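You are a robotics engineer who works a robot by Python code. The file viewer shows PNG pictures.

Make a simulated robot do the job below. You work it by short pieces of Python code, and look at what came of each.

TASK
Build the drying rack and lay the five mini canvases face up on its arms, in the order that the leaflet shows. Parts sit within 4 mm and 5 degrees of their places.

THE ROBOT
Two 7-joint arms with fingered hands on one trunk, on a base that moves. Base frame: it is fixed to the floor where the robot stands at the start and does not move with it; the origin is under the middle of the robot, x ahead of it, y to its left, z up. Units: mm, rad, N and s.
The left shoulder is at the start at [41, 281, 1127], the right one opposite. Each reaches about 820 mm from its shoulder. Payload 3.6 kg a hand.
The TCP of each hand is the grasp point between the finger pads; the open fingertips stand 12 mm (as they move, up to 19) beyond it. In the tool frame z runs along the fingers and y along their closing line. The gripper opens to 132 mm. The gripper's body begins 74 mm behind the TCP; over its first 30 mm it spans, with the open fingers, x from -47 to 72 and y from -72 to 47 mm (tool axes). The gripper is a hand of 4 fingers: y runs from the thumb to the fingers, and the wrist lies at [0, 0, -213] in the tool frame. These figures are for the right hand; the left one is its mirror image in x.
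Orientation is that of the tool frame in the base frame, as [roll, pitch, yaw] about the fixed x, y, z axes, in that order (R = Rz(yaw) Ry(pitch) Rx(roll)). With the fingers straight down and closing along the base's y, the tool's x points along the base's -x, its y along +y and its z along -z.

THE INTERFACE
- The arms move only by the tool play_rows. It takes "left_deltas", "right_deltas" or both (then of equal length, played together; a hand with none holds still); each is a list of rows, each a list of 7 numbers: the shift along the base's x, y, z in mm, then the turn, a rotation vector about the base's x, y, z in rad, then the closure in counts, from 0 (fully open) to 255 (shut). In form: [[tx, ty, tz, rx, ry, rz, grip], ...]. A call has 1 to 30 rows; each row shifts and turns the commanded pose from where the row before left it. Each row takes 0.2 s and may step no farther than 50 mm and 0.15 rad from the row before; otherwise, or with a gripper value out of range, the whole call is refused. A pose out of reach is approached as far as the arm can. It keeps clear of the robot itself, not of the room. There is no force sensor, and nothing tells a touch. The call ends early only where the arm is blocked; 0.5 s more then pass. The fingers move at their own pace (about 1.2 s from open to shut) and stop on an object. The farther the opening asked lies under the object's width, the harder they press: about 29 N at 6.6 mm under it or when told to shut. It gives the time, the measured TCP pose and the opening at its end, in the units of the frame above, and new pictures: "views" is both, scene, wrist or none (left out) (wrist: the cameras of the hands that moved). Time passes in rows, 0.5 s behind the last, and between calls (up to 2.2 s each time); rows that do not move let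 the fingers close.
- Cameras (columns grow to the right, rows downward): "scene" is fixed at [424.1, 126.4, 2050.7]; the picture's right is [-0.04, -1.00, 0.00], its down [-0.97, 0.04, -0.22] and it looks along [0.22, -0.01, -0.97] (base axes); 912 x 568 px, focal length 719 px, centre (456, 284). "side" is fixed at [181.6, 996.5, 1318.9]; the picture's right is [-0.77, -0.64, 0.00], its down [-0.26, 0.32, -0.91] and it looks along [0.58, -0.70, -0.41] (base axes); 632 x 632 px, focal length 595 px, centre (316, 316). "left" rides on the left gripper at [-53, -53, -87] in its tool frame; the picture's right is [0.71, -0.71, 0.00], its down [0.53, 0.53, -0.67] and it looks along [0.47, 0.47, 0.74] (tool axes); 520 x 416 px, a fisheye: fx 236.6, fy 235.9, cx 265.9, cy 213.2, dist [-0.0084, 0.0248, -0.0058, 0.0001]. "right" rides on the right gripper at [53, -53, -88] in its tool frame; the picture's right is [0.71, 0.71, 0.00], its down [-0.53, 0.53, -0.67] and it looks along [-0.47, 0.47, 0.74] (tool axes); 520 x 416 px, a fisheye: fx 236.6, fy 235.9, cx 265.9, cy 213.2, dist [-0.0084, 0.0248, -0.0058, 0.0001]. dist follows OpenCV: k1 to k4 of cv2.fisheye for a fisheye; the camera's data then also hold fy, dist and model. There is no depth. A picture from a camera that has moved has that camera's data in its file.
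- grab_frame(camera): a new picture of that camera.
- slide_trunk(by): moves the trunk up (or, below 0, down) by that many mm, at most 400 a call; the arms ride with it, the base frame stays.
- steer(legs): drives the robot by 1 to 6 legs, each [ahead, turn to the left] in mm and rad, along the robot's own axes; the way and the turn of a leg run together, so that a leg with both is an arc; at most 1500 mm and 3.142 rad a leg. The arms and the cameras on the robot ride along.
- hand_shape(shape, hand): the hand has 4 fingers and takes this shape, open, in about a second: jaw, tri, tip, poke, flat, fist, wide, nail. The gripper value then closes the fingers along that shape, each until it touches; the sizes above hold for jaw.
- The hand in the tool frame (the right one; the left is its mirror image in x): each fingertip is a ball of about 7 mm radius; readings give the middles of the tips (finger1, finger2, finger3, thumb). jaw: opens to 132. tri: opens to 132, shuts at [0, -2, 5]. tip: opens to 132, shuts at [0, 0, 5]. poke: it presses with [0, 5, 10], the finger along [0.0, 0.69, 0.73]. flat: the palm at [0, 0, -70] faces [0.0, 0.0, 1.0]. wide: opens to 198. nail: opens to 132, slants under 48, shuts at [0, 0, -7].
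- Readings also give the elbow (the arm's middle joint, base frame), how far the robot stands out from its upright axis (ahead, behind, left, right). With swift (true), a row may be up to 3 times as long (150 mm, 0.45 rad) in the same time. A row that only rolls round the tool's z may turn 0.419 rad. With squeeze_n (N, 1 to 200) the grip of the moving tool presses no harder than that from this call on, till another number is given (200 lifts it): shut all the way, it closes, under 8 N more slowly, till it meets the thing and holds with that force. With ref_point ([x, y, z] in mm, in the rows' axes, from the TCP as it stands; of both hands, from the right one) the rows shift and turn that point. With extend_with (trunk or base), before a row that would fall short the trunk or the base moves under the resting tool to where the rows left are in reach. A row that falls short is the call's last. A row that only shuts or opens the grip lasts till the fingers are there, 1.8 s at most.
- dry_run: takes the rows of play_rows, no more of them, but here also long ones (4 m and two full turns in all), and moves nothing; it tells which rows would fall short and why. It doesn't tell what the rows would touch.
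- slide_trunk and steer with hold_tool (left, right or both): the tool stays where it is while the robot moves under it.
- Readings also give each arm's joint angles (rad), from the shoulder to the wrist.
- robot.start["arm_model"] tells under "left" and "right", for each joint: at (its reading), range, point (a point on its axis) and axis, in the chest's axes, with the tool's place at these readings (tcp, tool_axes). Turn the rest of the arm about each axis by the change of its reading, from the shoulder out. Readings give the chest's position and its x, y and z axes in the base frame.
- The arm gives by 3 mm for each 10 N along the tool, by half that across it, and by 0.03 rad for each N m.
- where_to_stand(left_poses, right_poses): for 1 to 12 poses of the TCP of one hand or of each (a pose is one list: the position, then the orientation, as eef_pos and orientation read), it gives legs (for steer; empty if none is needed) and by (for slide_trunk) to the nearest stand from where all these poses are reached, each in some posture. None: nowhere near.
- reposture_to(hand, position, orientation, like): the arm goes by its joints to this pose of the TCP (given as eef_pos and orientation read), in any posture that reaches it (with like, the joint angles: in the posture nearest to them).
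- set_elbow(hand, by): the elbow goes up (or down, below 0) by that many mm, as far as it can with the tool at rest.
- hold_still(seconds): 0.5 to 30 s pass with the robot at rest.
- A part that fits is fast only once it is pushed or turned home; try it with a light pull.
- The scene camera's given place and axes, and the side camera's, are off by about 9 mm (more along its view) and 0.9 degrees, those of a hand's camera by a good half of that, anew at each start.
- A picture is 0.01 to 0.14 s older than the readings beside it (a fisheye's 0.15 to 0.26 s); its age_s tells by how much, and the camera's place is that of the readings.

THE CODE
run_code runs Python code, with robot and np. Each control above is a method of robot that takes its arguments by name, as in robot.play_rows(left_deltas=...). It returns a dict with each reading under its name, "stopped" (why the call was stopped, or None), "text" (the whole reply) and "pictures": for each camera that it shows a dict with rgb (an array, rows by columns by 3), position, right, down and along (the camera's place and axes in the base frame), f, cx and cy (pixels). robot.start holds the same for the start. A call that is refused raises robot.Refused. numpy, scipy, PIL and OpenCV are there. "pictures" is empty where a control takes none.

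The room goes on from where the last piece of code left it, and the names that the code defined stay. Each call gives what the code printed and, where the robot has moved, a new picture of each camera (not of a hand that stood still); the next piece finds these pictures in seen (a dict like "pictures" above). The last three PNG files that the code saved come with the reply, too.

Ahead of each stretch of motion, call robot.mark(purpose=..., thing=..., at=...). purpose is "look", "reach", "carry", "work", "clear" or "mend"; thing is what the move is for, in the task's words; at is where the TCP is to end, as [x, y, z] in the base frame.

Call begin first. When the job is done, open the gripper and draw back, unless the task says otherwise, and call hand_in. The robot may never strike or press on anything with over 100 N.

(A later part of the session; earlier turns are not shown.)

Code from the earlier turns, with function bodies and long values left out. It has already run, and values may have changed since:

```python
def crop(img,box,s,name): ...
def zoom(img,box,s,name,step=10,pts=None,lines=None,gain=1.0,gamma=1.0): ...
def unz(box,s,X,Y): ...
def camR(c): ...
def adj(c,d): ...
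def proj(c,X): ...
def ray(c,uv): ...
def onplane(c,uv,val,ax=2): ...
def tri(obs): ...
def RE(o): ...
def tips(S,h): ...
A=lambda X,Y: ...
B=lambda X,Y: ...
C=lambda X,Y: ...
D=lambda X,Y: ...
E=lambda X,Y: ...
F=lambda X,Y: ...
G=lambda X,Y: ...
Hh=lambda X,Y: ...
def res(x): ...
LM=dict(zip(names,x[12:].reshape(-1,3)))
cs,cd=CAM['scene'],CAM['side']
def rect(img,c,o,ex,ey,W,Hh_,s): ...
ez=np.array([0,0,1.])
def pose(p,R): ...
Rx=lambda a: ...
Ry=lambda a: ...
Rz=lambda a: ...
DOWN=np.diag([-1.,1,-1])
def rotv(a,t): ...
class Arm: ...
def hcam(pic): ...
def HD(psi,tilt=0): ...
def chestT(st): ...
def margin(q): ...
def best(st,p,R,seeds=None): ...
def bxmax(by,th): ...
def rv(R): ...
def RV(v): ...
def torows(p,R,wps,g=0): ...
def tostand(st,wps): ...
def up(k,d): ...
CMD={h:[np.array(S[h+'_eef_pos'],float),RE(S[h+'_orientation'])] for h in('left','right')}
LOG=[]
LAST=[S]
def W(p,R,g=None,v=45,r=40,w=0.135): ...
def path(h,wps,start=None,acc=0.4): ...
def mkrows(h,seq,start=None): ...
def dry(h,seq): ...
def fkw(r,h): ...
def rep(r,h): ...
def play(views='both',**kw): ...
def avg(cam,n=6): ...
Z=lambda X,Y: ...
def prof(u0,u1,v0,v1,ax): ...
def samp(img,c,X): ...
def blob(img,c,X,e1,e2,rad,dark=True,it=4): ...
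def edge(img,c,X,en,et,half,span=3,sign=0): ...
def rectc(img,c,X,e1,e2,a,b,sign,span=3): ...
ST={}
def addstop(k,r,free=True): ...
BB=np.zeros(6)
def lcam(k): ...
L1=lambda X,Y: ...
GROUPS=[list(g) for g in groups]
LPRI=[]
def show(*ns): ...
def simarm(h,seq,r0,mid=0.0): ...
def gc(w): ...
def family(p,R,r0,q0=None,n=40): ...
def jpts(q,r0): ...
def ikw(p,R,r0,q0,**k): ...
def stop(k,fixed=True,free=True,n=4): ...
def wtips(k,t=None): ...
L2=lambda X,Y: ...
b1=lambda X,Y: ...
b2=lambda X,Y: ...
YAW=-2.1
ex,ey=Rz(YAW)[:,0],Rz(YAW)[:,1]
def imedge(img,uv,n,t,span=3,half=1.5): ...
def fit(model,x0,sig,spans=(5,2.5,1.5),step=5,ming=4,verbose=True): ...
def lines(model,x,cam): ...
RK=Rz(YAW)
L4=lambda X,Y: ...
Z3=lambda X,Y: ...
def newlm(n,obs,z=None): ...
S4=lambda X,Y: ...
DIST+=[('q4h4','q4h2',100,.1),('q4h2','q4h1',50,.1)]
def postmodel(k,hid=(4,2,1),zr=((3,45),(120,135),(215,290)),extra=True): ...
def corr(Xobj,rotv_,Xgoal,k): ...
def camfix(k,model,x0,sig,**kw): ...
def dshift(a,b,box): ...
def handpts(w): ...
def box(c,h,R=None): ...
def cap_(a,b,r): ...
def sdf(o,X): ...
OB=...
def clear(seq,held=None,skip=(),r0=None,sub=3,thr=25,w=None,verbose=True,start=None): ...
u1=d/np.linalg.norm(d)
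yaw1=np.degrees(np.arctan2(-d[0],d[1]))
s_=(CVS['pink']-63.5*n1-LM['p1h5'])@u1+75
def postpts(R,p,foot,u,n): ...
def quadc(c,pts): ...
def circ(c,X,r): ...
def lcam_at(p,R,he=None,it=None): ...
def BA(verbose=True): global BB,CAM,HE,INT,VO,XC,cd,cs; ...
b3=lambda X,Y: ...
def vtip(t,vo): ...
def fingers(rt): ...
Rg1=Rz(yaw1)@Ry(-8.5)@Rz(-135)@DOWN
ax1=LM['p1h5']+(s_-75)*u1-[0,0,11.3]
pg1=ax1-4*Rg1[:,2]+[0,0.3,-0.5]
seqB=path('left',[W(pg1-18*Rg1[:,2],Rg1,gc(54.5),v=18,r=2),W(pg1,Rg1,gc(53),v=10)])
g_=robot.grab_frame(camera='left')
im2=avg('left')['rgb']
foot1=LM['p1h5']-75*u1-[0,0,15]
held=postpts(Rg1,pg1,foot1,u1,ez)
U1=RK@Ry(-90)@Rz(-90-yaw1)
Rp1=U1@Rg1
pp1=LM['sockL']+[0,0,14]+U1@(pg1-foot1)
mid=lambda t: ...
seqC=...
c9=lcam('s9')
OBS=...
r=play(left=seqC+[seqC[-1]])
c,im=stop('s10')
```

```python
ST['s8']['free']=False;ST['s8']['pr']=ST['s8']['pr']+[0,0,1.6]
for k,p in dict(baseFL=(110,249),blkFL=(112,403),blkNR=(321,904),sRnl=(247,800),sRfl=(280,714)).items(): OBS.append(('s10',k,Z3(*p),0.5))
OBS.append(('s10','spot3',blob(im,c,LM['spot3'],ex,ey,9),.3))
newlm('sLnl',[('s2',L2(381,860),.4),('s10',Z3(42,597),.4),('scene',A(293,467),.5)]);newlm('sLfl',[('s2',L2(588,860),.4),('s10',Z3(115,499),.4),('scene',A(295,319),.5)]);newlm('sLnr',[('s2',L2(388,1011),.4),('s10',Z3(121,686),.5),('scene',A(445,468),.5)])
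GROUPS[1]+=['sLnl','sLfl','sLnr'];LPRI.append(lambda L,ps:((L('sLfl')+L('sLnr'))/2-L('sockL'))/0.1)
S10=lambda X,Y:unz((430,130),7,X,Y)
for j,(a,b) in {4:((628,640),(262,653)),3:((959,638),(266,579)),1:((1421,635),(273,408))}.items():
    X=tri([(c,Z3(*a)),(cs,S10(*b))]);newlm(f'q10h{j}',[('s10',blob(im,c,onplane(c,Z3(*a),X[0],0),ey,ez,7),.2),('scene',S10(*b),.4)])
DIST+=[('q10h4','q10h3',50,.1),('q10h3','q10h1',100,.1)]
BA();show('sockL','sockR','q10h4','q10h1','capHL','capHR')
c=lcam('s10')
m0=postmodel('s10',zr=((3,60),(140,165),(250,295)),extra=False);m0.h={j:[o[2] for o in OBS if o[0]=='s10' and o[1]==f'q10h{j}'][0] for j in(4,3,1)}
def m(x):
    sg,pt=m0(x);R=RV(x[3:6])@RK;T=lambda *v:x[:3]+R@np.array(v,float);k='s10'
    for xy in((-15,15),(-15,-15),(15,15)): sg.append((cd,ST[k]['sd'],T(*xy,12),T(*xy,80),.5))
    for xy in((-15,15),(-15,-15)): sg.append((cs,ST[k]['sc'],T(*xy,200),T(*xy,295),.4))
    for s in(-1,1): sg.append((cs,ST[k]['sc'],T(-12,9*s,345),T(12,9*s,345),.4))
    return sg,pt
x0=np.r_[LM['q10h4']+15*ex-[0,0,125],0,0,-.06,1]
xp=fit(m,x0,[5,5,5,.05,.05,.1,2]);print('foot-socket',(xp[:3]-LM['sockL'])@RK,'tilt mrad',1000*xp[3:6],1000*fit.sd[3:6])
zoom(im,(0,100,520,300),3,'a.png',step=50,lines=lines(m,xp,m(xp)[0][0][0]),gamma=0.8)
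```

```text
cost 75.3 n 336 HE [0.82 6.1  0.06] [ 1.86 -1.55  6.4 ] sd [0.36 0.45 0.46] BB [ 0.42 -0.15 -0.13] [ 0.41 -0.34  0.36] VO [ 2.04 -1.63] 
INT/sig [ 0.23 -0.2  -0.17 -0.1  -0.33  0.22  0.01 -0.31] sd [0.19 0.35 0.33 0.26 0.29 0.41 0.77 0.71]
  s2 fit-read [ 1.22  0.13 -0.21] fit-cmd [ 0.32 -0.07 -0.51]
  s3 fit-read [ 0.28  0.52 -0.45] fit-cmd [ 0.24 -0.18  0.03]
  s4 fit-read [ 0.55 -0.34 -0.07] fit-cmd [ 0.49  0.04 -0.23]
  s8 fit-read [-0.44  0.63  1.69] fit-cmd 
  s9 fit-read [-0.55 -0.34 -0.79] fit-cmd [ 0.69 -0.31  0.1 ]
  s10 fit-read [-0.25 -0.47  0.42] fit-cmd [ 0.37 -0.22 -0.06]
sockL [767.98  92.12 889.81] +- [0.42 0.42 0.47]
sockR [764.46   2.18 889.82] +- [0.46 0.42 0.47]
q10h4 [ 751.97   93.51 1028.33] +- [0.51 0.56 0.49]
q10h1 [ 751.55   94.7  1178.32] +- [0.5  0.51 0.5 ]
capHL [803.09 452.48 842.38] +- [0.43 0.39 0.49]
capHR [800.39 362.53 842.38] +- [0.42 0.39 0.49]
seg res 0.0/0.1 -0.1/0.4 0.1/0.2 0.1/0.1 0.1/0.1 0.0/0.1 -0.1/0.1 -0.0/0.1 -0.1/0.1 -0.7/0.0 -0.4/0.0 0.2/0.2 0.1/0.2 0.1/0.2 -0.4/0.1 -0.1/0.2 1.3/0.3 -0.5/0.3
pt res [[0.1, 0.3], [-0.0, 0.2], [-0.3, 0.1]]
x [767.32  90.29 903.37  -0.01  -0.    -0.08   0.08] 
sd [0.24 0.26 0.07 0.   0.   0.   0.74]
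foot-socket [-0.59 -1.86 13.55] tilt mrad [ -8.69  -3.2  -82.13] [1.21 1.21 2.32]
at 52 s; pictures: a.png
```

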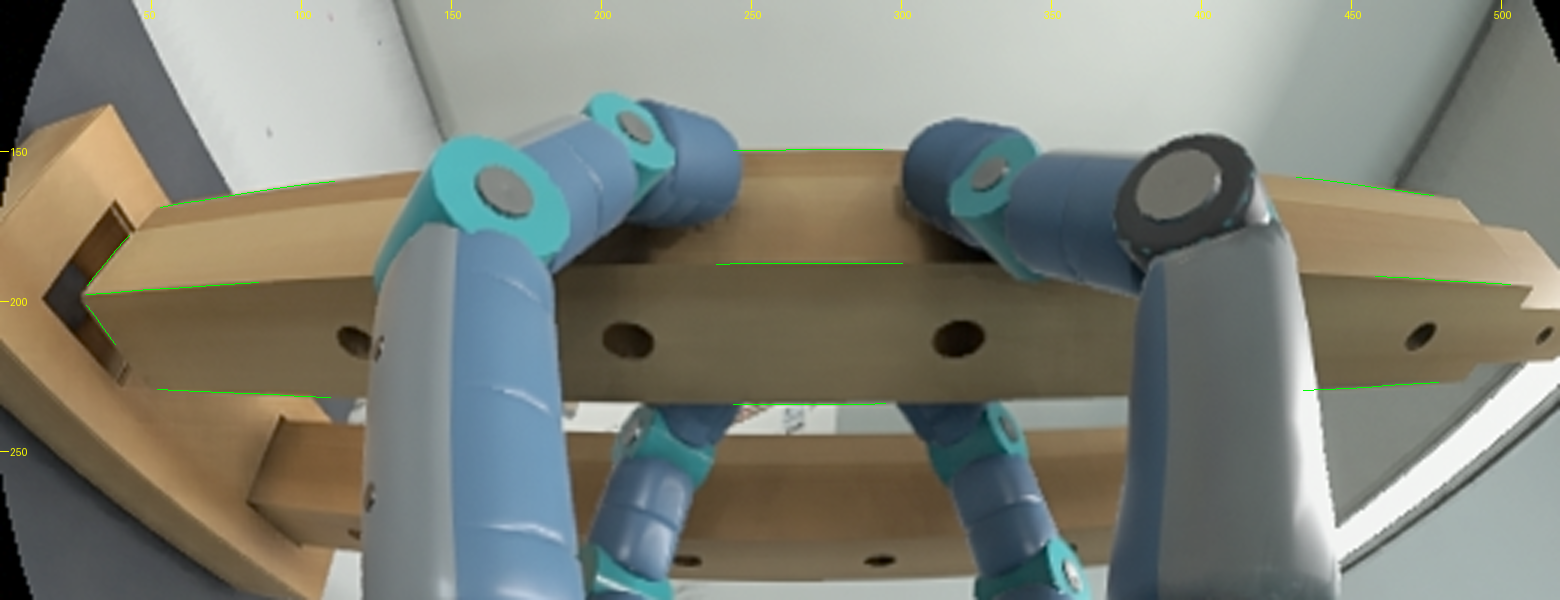

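```python
p1,R1=corr(xp[:3],xp[3:6]+[0,0,-.003],LM['sockL']+[0,0,4],'s10')
seq=path('left',[W(p1,R1,v=6,r=1,w=.04),W(p1-[0,0,11],R1,v=5)],acc=.6);seq.append(seq[-1])
f=clear(seq,w=45,skip=('post1',));dr=dry('left',seq+path('left',[W(p1-[0,0,48],R1)],start=seq[-1]));print(dr)
if dr.startswith('every'):
    r=play(left=seq)
    c,im=stop('s11',fixed=False,n=1);zoom(im,(0,130,140,280),7,'a.png',gamma=0.8)
```

```text
rows 7 {} 
 margins [1.84 0.93 1.07 0.8  2.49 0.02 2.45] ikerr 2.5 qend [ 1.02  0.53 -1.38  1.62 -0.37 -1.97 -0.55] elbow [ 662.  370. 1114.]
every row is in reach
log 11 rows 7
left t 53.9 stop None cmd [ 761.74   92.52 1037.46] read-cmd [ 1.36 -0.72  1.24] rot mrad [-4.6   1.89 -0.1 ] w 43.6
  cam in cmd tool [-53.08 -52.87 -86.64] fk-cmd [-0.22  0.26  2.99]
  q [ 1.1   0.55 -1.47  1.63 -0.26 -2.   -0.47] elbow [669.2, 362.6, 1131.9] chest [191.0, 313.7, 1243.6]
at 54 s; pictures: scene, left, side, a.png
```

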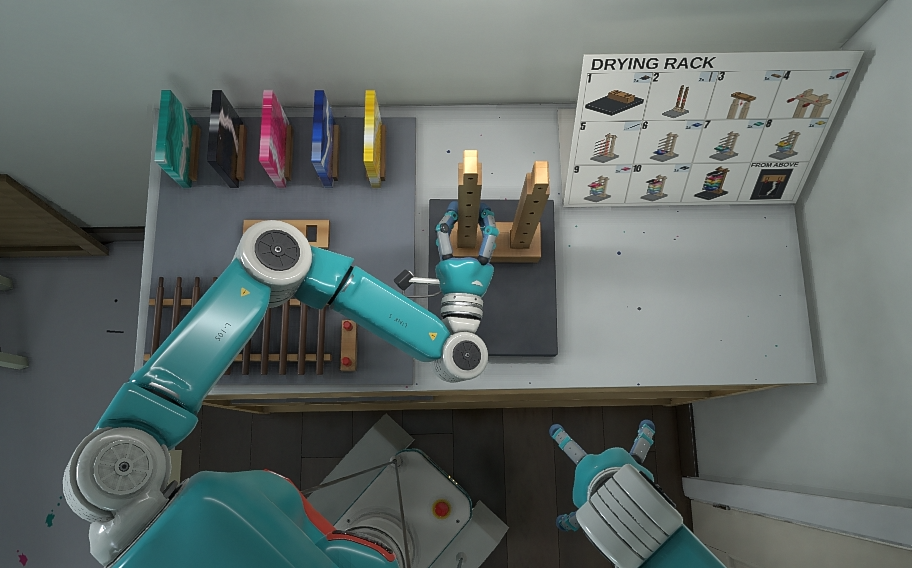

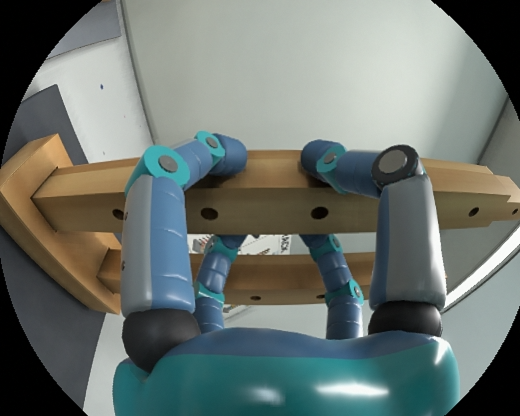

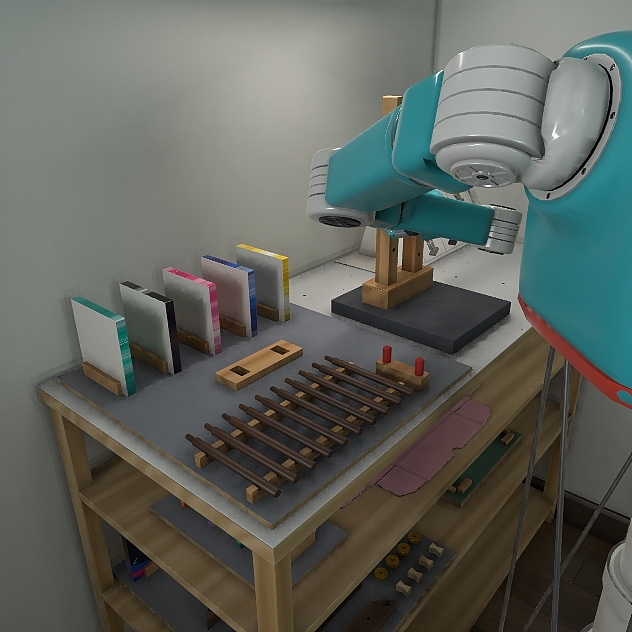

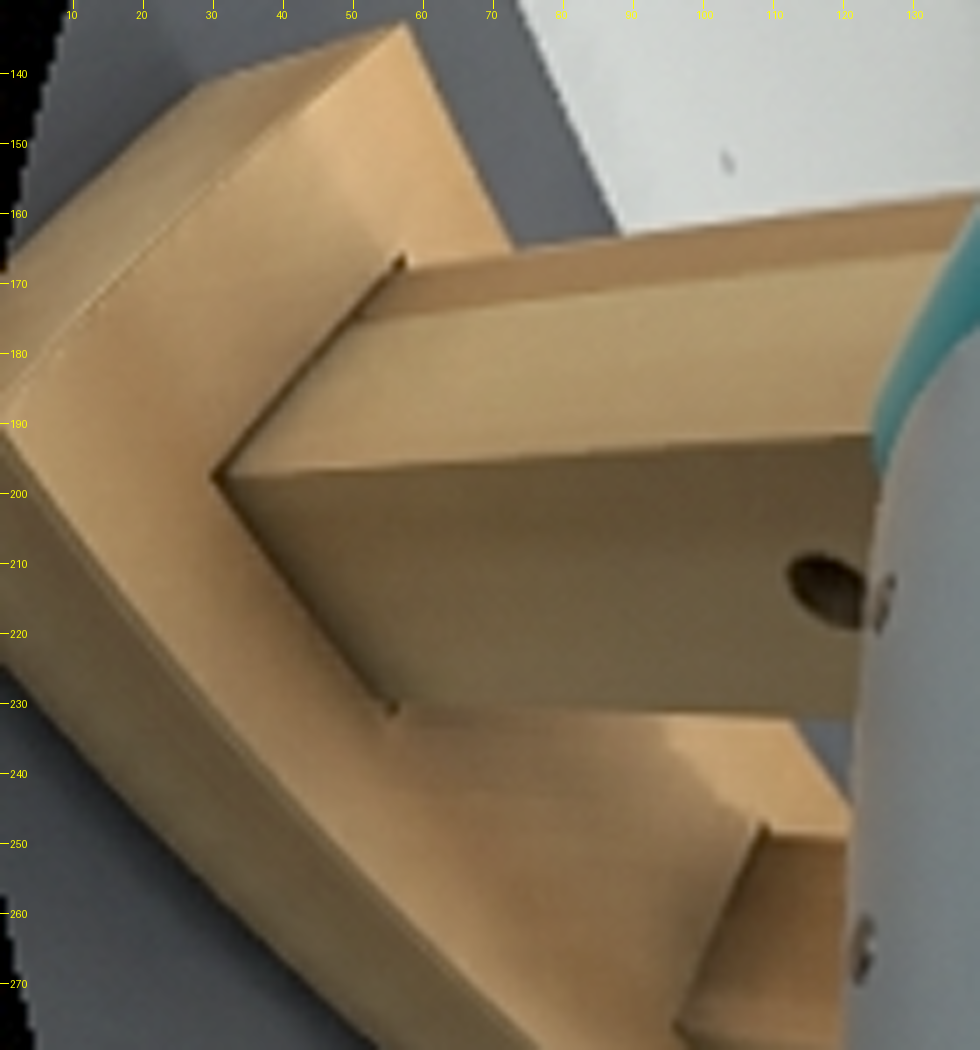

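```python
p1=CMD['left'][0].copy()
seq=path('left',[W(p1-[0,0,28],R1,v=10,r=2),W(p1-[0,0,36.5],R1,v=4)],acc=.6)
r=play(left=seq+[seq[-1]]);c,im=stop('s12',free=False)
p2=CMD['left'][0].copy()
robot.mark(purpose='work',thing='second post',at=[float(v) for v in p2+[0,0,5]])
if 1.5<r['left_eef_pos'][2]-p2[2]<5.5:
    r=play(left=path('left',[W(p2+[0,0,5.0],R1,v=3)],acc=1));c,im=stop('s13',free=False)
    print('post top shift side px',dshift(ST['s12']['sd'],ST['s13']['sd'],(376,108,404,128)))
    zoom(ST['s13']['sd'],(350,95,450,320),6,'b.png',gamma=0.8)
    zoom(ST['s13']['sc'],(430,140,570,270),8,'c.png',gamma=0.8)
```

```text
log 12 rows 7
left t 55.8 stop None cmd [ 761.74   92.52 1000.96] read-cmd [0.16 0.58 3.14] rot mrad [-6.07 -2.96  0.82] w 43.6
  cam in cmd tool [-51.97 -54.72 -86.6 ] fk-cmd [-0.94  0.62  5.22]
  q [ 1.05  0.5  -1.5   1.54 -0.29 -1.96 -0.42] elbow [659.0, 358.9, 1114.7] chest [189.6, 314.9, 1242.5]
log 13 rows 2
left t 56.7 stop None cmd [ 761.74   92.52 1005.96] read-cmd [ 0.36  0.58 -1.66] rot mrad [-1.68  0.9  -0.4 ] w 43.6
  cam in cmd tool [-54.67 -52.33 -86.11] fk-cmd [ 0.49 -0.25  1.38]
  q [ 1.05  0.5  -1.49  1.55 -0.29 -1.96 -0.42] elbow [658.8, 357.6, 1116.4] chest [191.6, 313.5, 1243.7]
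post top shift side px [-0.69 -0.12]
at 57 s; pictures: scene, left, side, b.png, c.png
```

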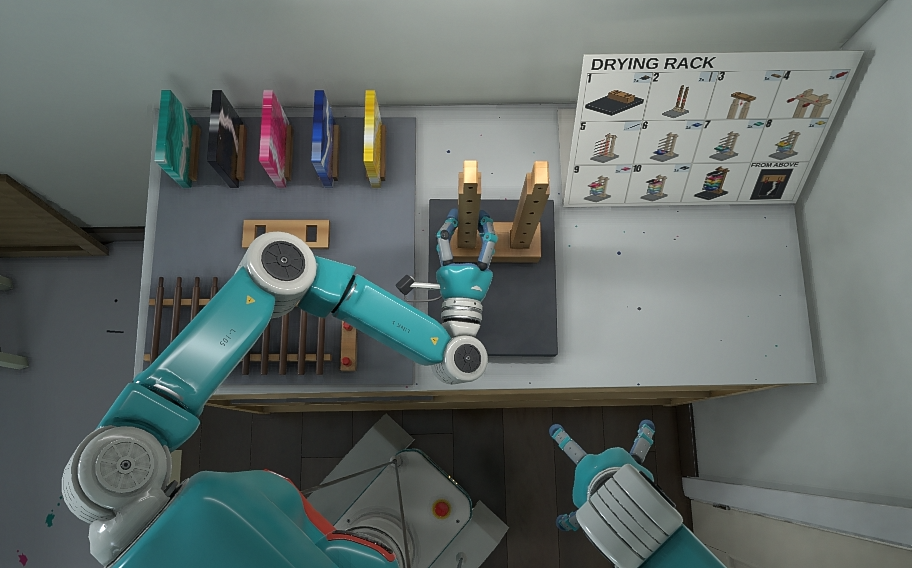

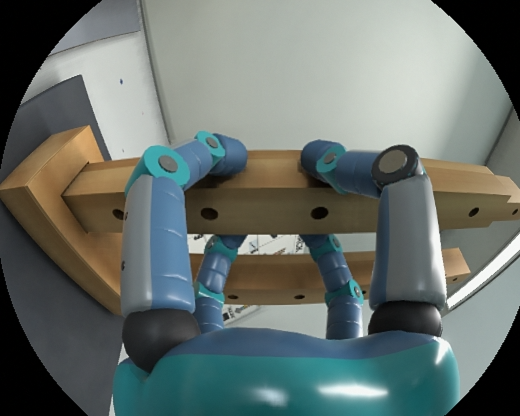

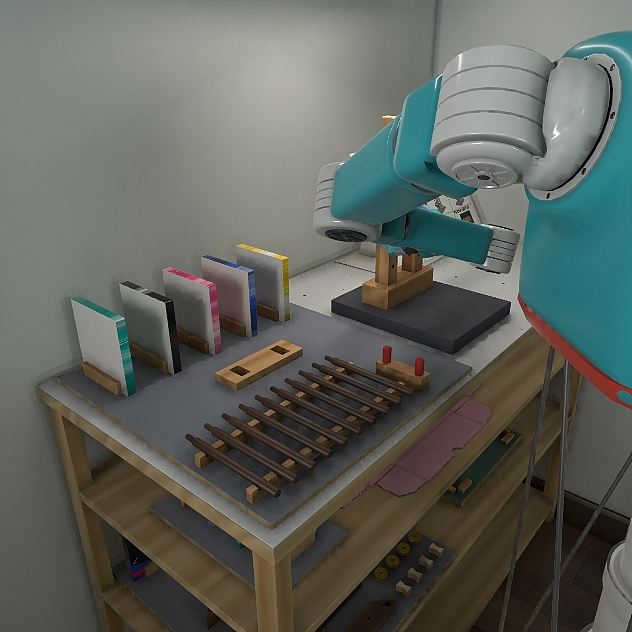

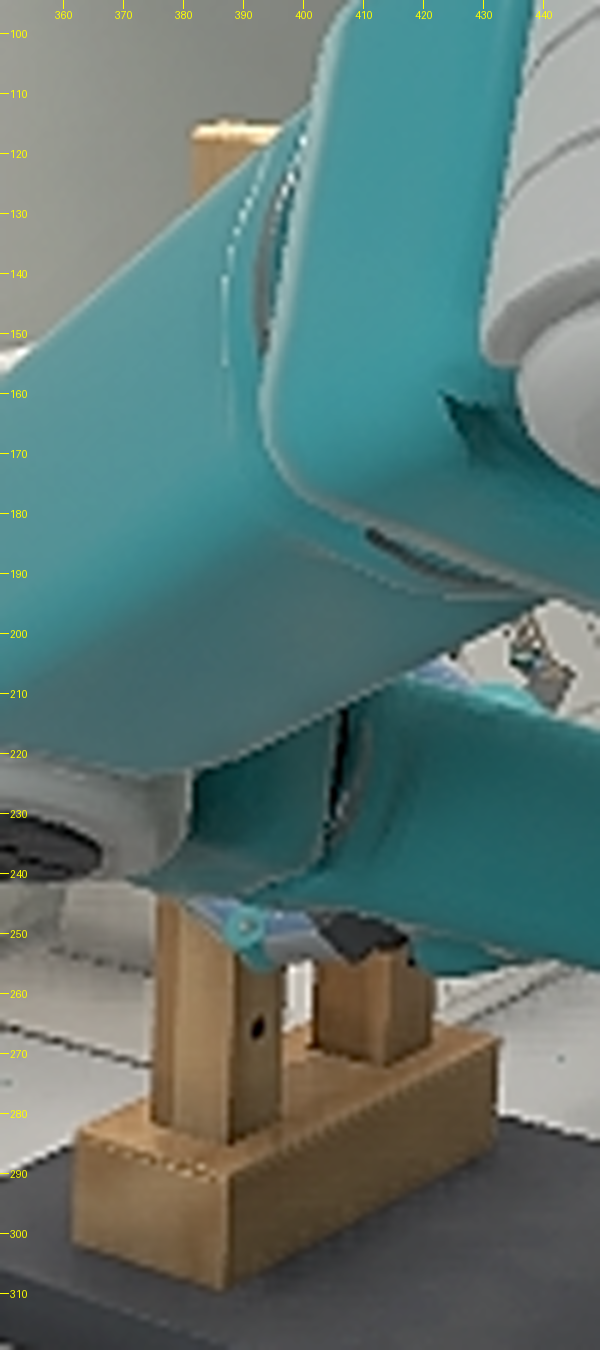

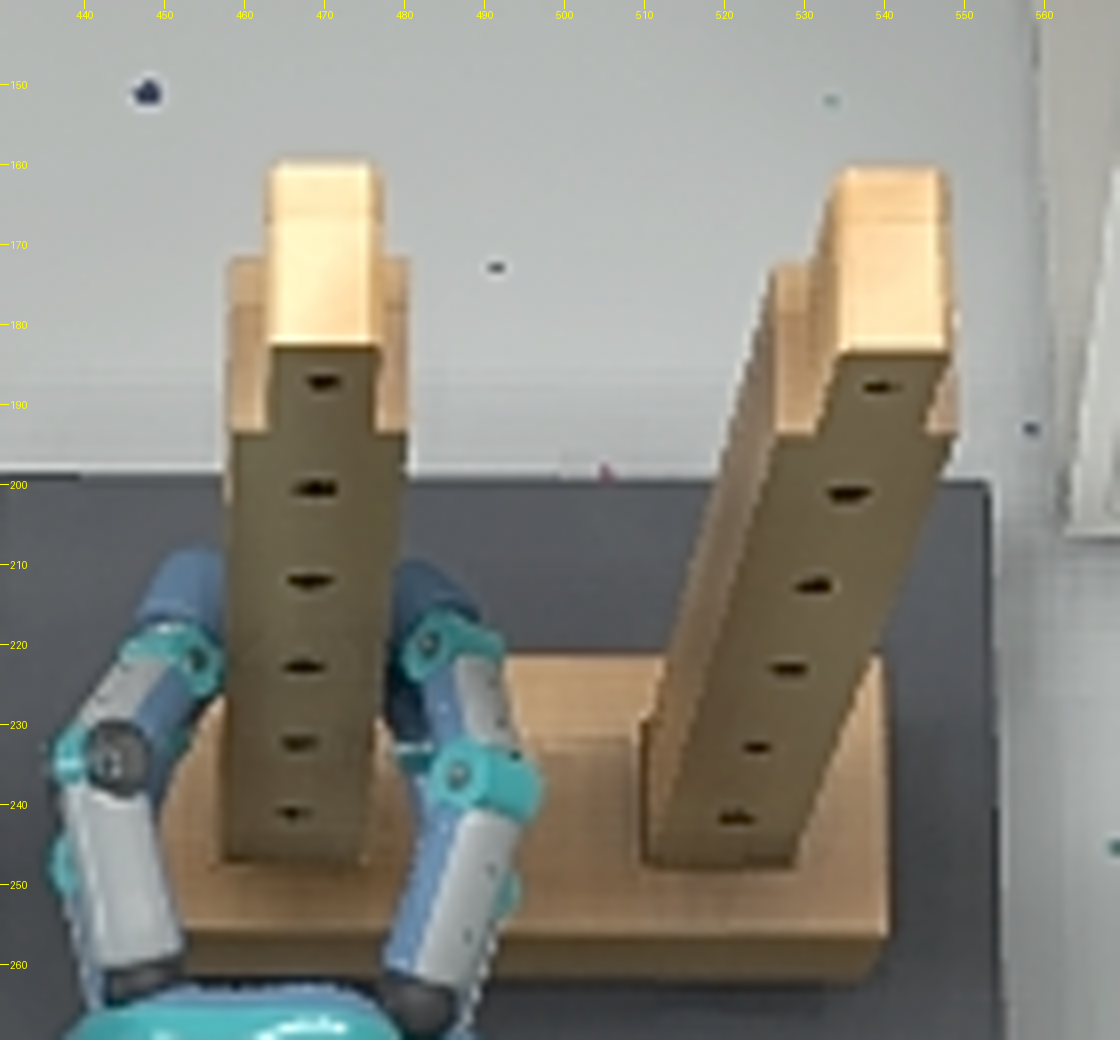

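```python
OB.pop('post1');ZB=LM['sockL'][2]-40;ZM=827.4;OB['table']=box([790,80,ZM-100],[268,600,100])
OB['postL']=box([*LM['sockL'][:2],ZB+173],[15,15,173]);OB['postR']=box([*LM['sockR'][:2],ZB+173],[15,15,173])
CC=(LM['capHL']+LM['capHR'])/2;d=(LM['capNL']+LM['capFL'])-(LM['capNR']+LM['capFR']);yawc=np.degrees(np.arctan2(-d[0],d[1]));print(CC,yawc)
OB['cap']=box(CC-[0,0,7.5],[25,75,7.5],Rz(yawc))
Rgc=Rz(yawc+135)@DOWN;pgc=CC-BB[:3]+[0,0,-1.6]
p0=CMD['left'][0].copy()-[0,0,1.7]
seqA=[(p0,R1,255),(p0,R1,gc(68))]
seqA+=path('left',[W(p0-45*ex+[0,0,3],Rz(-8)@Ry(10)@R1,v=22,r=15),W([745,225,990],Rz(-14)@Ry(-38)@Rz(150)@DOWN,r=80),W(pgc+[0,0,70],Rgc,gc(88),r=35),W(pgc+[0,0,20],Rgc,v=25,r=5),W(pgc,Rgc,v=12)],start=seqA[-1])
f=clear(seqA[1:],start=seqA[1]);dr=dry('left',seqA);print(dr)
SC=(LM['sockL']+LM['sockR'])/2
Rpc=Rz(YAW+135)@DOWN;ppc=np.array([SC[0],SC[1],ZB+346+10+15-1.6])
heldc=np.c_[np.array([[a,b,z] for a in(-25,25) for b in(-75,-25,25,75) for z in(1.6,-13.4)])@Rz(yawc).T@Rgc,np.zeros(16)]
seqC=path('left',[W(pgc+[0,0,60],Rgc,v=25,r=30),W([775,215,1235],Rpc,r=90),W(ppc+[0,0,18],Rpc,r=15),W(ppc,Rpc,v=12)],start=seqA[-1])
f2=clear(seqC,held=heldc,r0=f,start=seqA[-1],skip=('cap',))
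```

```text
[801.74 407.5  842.38] -1.8326098105716584
rows 19 {('hand', 'postL'): (5.9, 2), ('hand', 'cap'): (3.6, 17), ('hand', 'table'): (1.5, 18)} 
 margins [1.56 0.9  1.08 0.33 1.5  0.05 1.79] ikerr 0.0 qend [ 0.41  1.3  -0.79  1.66  1.29 -1.2  -1.21] elbow [ 673.  642. 1165.]
every row is in reach
rows 18 {('hand', 'table'): (4.6, 0), ('held', 'table'): (3.2, 0), ('held', 'postL'): (14.9, 17), ('held', 'postR'): (14.9, 17), ('hand', 'postR'): (20.9, 17), ('hand', 'postL'): (20.9, 17)} 
 margins [1.19 0.94 1.46 0.56 1.21 0.02 1.79] ikerr 0.0 qend [ 1.75  0.55 -1.1   0.65  1.54 -1.88 -1.15] elbow [ 649.  297. 1345.]
at 57 s; pictures: scene, side
```

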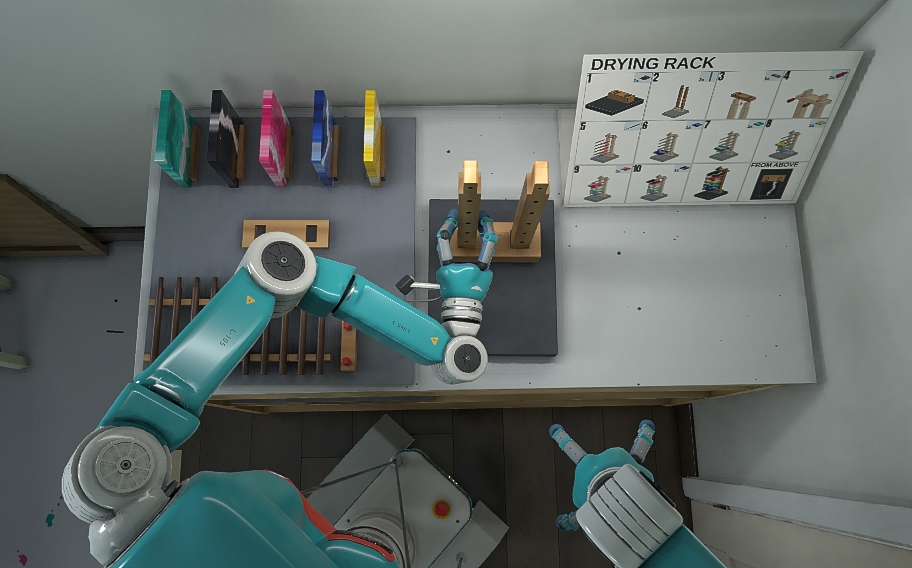

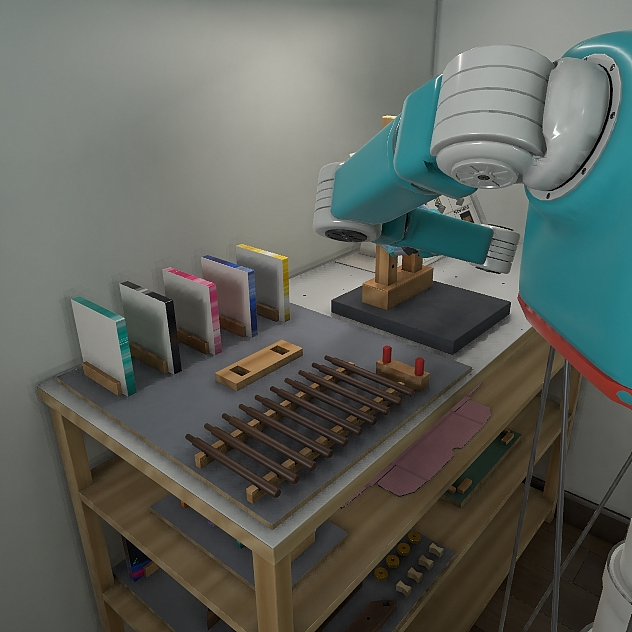

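```python
robot.mark(purpose='clear',thing='second post',at=[float(v) for v in seqA[4][0]])
r=play(left=seqA[:2],views='none')
robot.mark(purpose='reach',thing='cap',at=[float(v) for v in pgc])
r=play(left=seqA[2:]+[(pgc,Rgc,255)]);print(r['left_fingertips'])
c,im=stop('s14')
zoom(im,(0,0,520,416),3,'a.png',step=50,pts=list(proj(c,np.array([LM[k] for k in LM if k[:2] in('ca','so','bl')]))),gamma=0.8)
zoom(ST['s14']['sd'],(360,100,440,320),6,'b.png',gamma=0.8)
zoom(ST['s14']['sc'],(430,140,570,270),8,'c.png',gamma=0.8)
print(robot.dry_run(left_deltas=mkrows('left',seqC))['text'])
```

```text
log 14 rows 2
left t 58.1 stop None cmd [ 761.74   92.52 1004.26] read-cmd [ 0.96 -0.92 -0.86] rot mrad [-1.61  1.6   0.9 ] w 69.3
  q [ 1.05  0.5  -1.5   1.54 -0.29 -1.96 -0.42] elbow [659.1, 360.6, 1115.1] chest [191.4, 313.7, 1243.8]
log 15 rows 19
left t 63.2 stop None cmd [801.32 407.65 840.91] read-cmd [-0.52  0.45  0.59] rot mrad [-1.09  1.16  1.38] w 67.1
  cam in cmd tool [-52.9  -53.3  -88.19] fk-cmd [-1.01  0.29  2.06]
  q [ 0.43  1.32 -0.82  1.67  1.31 -1.19 -1.21] elbow [675.3, 644.6, 1169.9] chest [190.1, 313.9, 1241.6]
[[-42.2, -0.1, 5.1], [-0.3, 41.0, 5.1], [40.3, 1.0, 5.3], [-0.9, -39.6, 5.7]]
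every row is in reach
left fingertips at the last pose, as now bent (base frame): [[738.0, 77.0, 1215.0], [737.0, 19.0, 1215.0], [794.0, 17.0, 1215.0], [795.0, 73.0, 1215.0]]
at 63 s; pictures: scene, left, side, a.png, b.png, c.png
```

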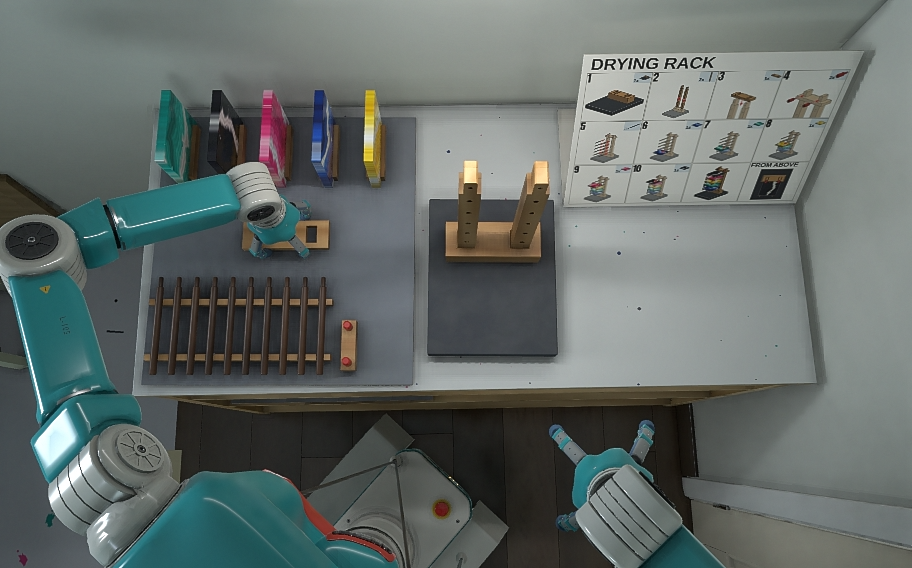

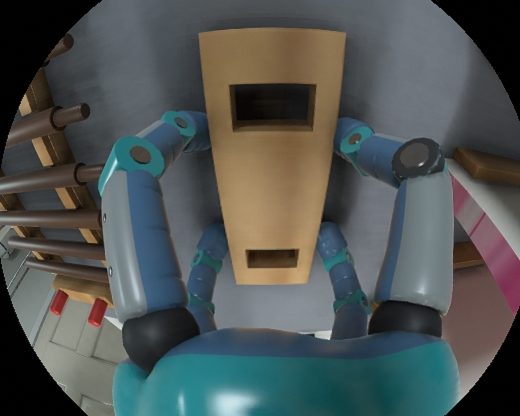

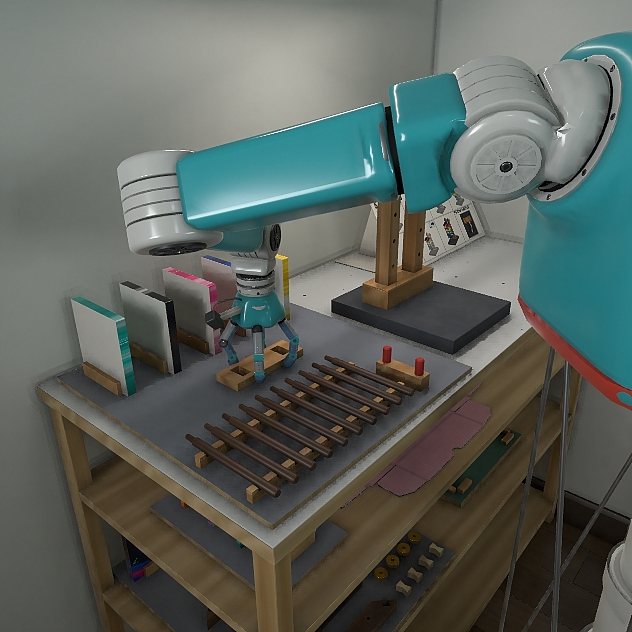

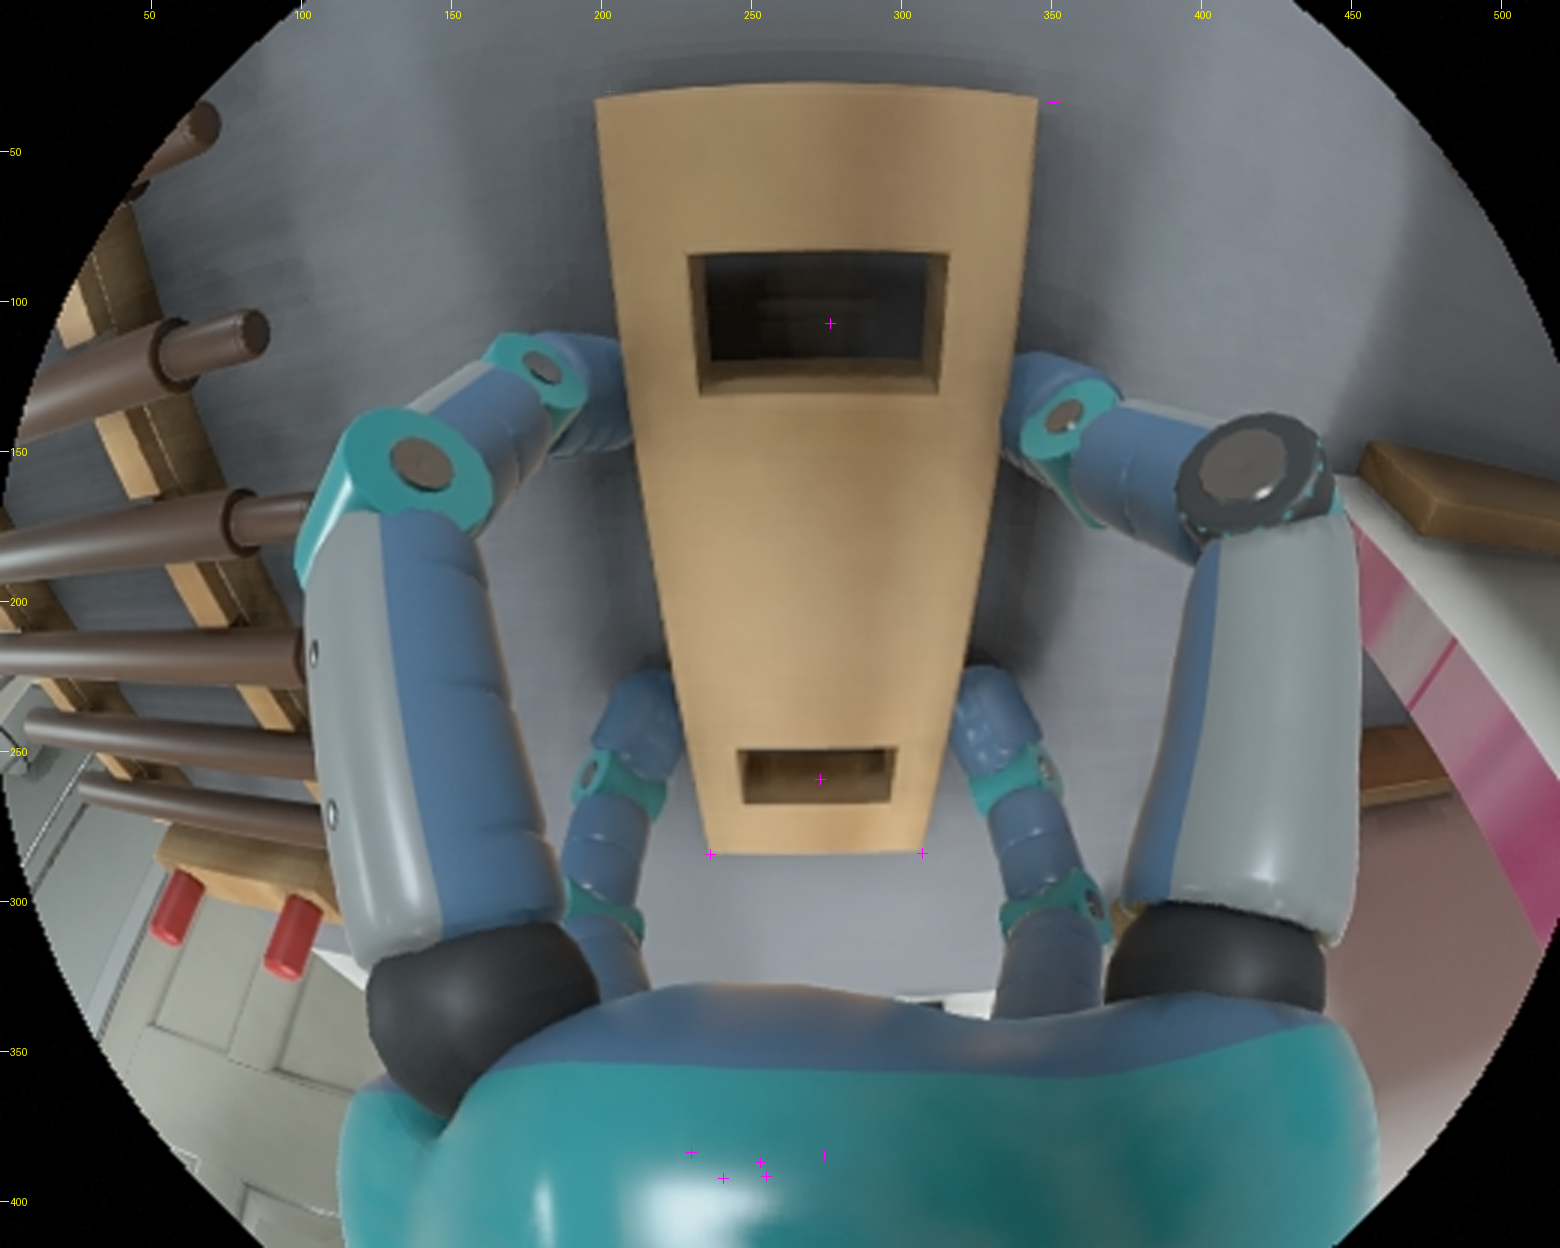

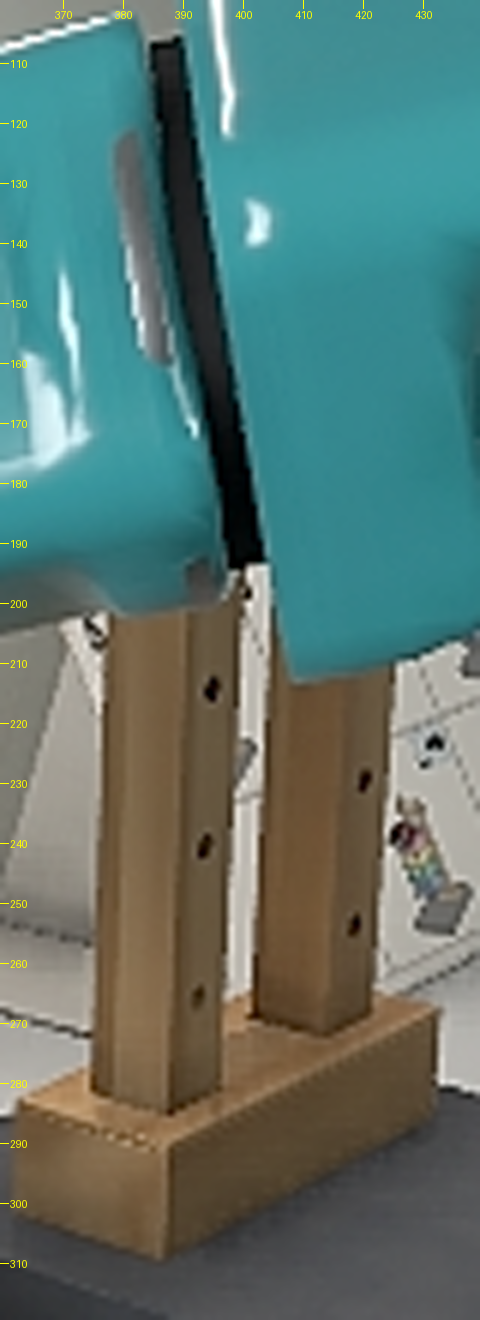

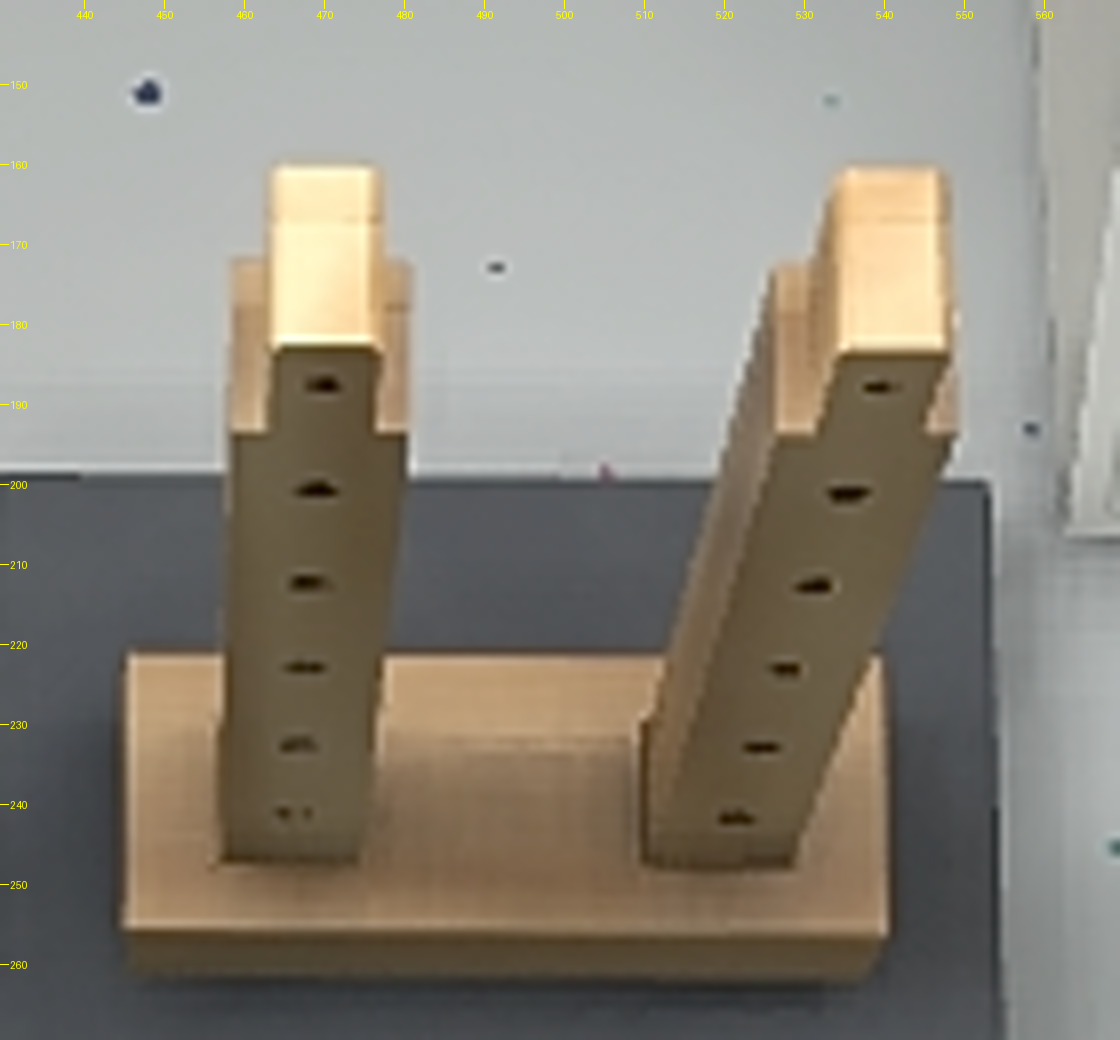

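```python
S14=lambda X,Y:unz((430,140),8,X,Y)
for nm,p,k in(('L',(327,255),'sockL'),('R',(892,259),'sockR')): print(nm,(onplane(cs,S14(*p),ZB+346)-LM[k])@RK)
robot.mark(purpose='carry',thing='cap',at=[float(v) for v in ppc-[0,0,50]])
r=play(left=seqC+[seqC[-1]]);print(r['left_fingertips'])
c,im=stop('s15')
zoom(im,(0,0,520,416),3,'a.png',step=50,pts=list(proj(c,np.array([LM[k] for k in LM if k[:2] in('so','bl','ba','sp')]+[LM[k]+[0,0,306] for k in('sockL','sockR')]))),gamma=0.8)
zoom(ST['s15']['sd'],(340,40,470,200),7,'b.png',gamma=0.8)
zoom(ST['s15']['sc'],(430,120,590,270),7,'c.png',gamma=0.8)
```

```text
L [ -0.71  -0.08 306.  ]
R [ -0.7    0.17 306.  ]
log 16 rows 19
left t 67.4 stop None cmd [ 766.22   47.15 1219.21] read-cmd [ 0.58 -1.15  1.49] rot mrad [-1.09  1.16  6.05] w 87.0
  cam in cmd tool [-51.7  -53.88 -88.99] fk-cmd [-0.4  -0.7   2.77]
  q [ 1.8   0.55 -1.25  0.61  1.68 -1.84 -1.17] elbow [641.3, 299.0, 1355.1] chest [190.5, 313.9, 1241.5]
[[-51.6, 0.2, 4.6], [0.1, 50.5, 5.3], [50.5, 0.2, 5.2], [0.0, -51.3, 5.1]]
at 67 s; pictures: scene, left, side, a.png, b.png, c.png
```

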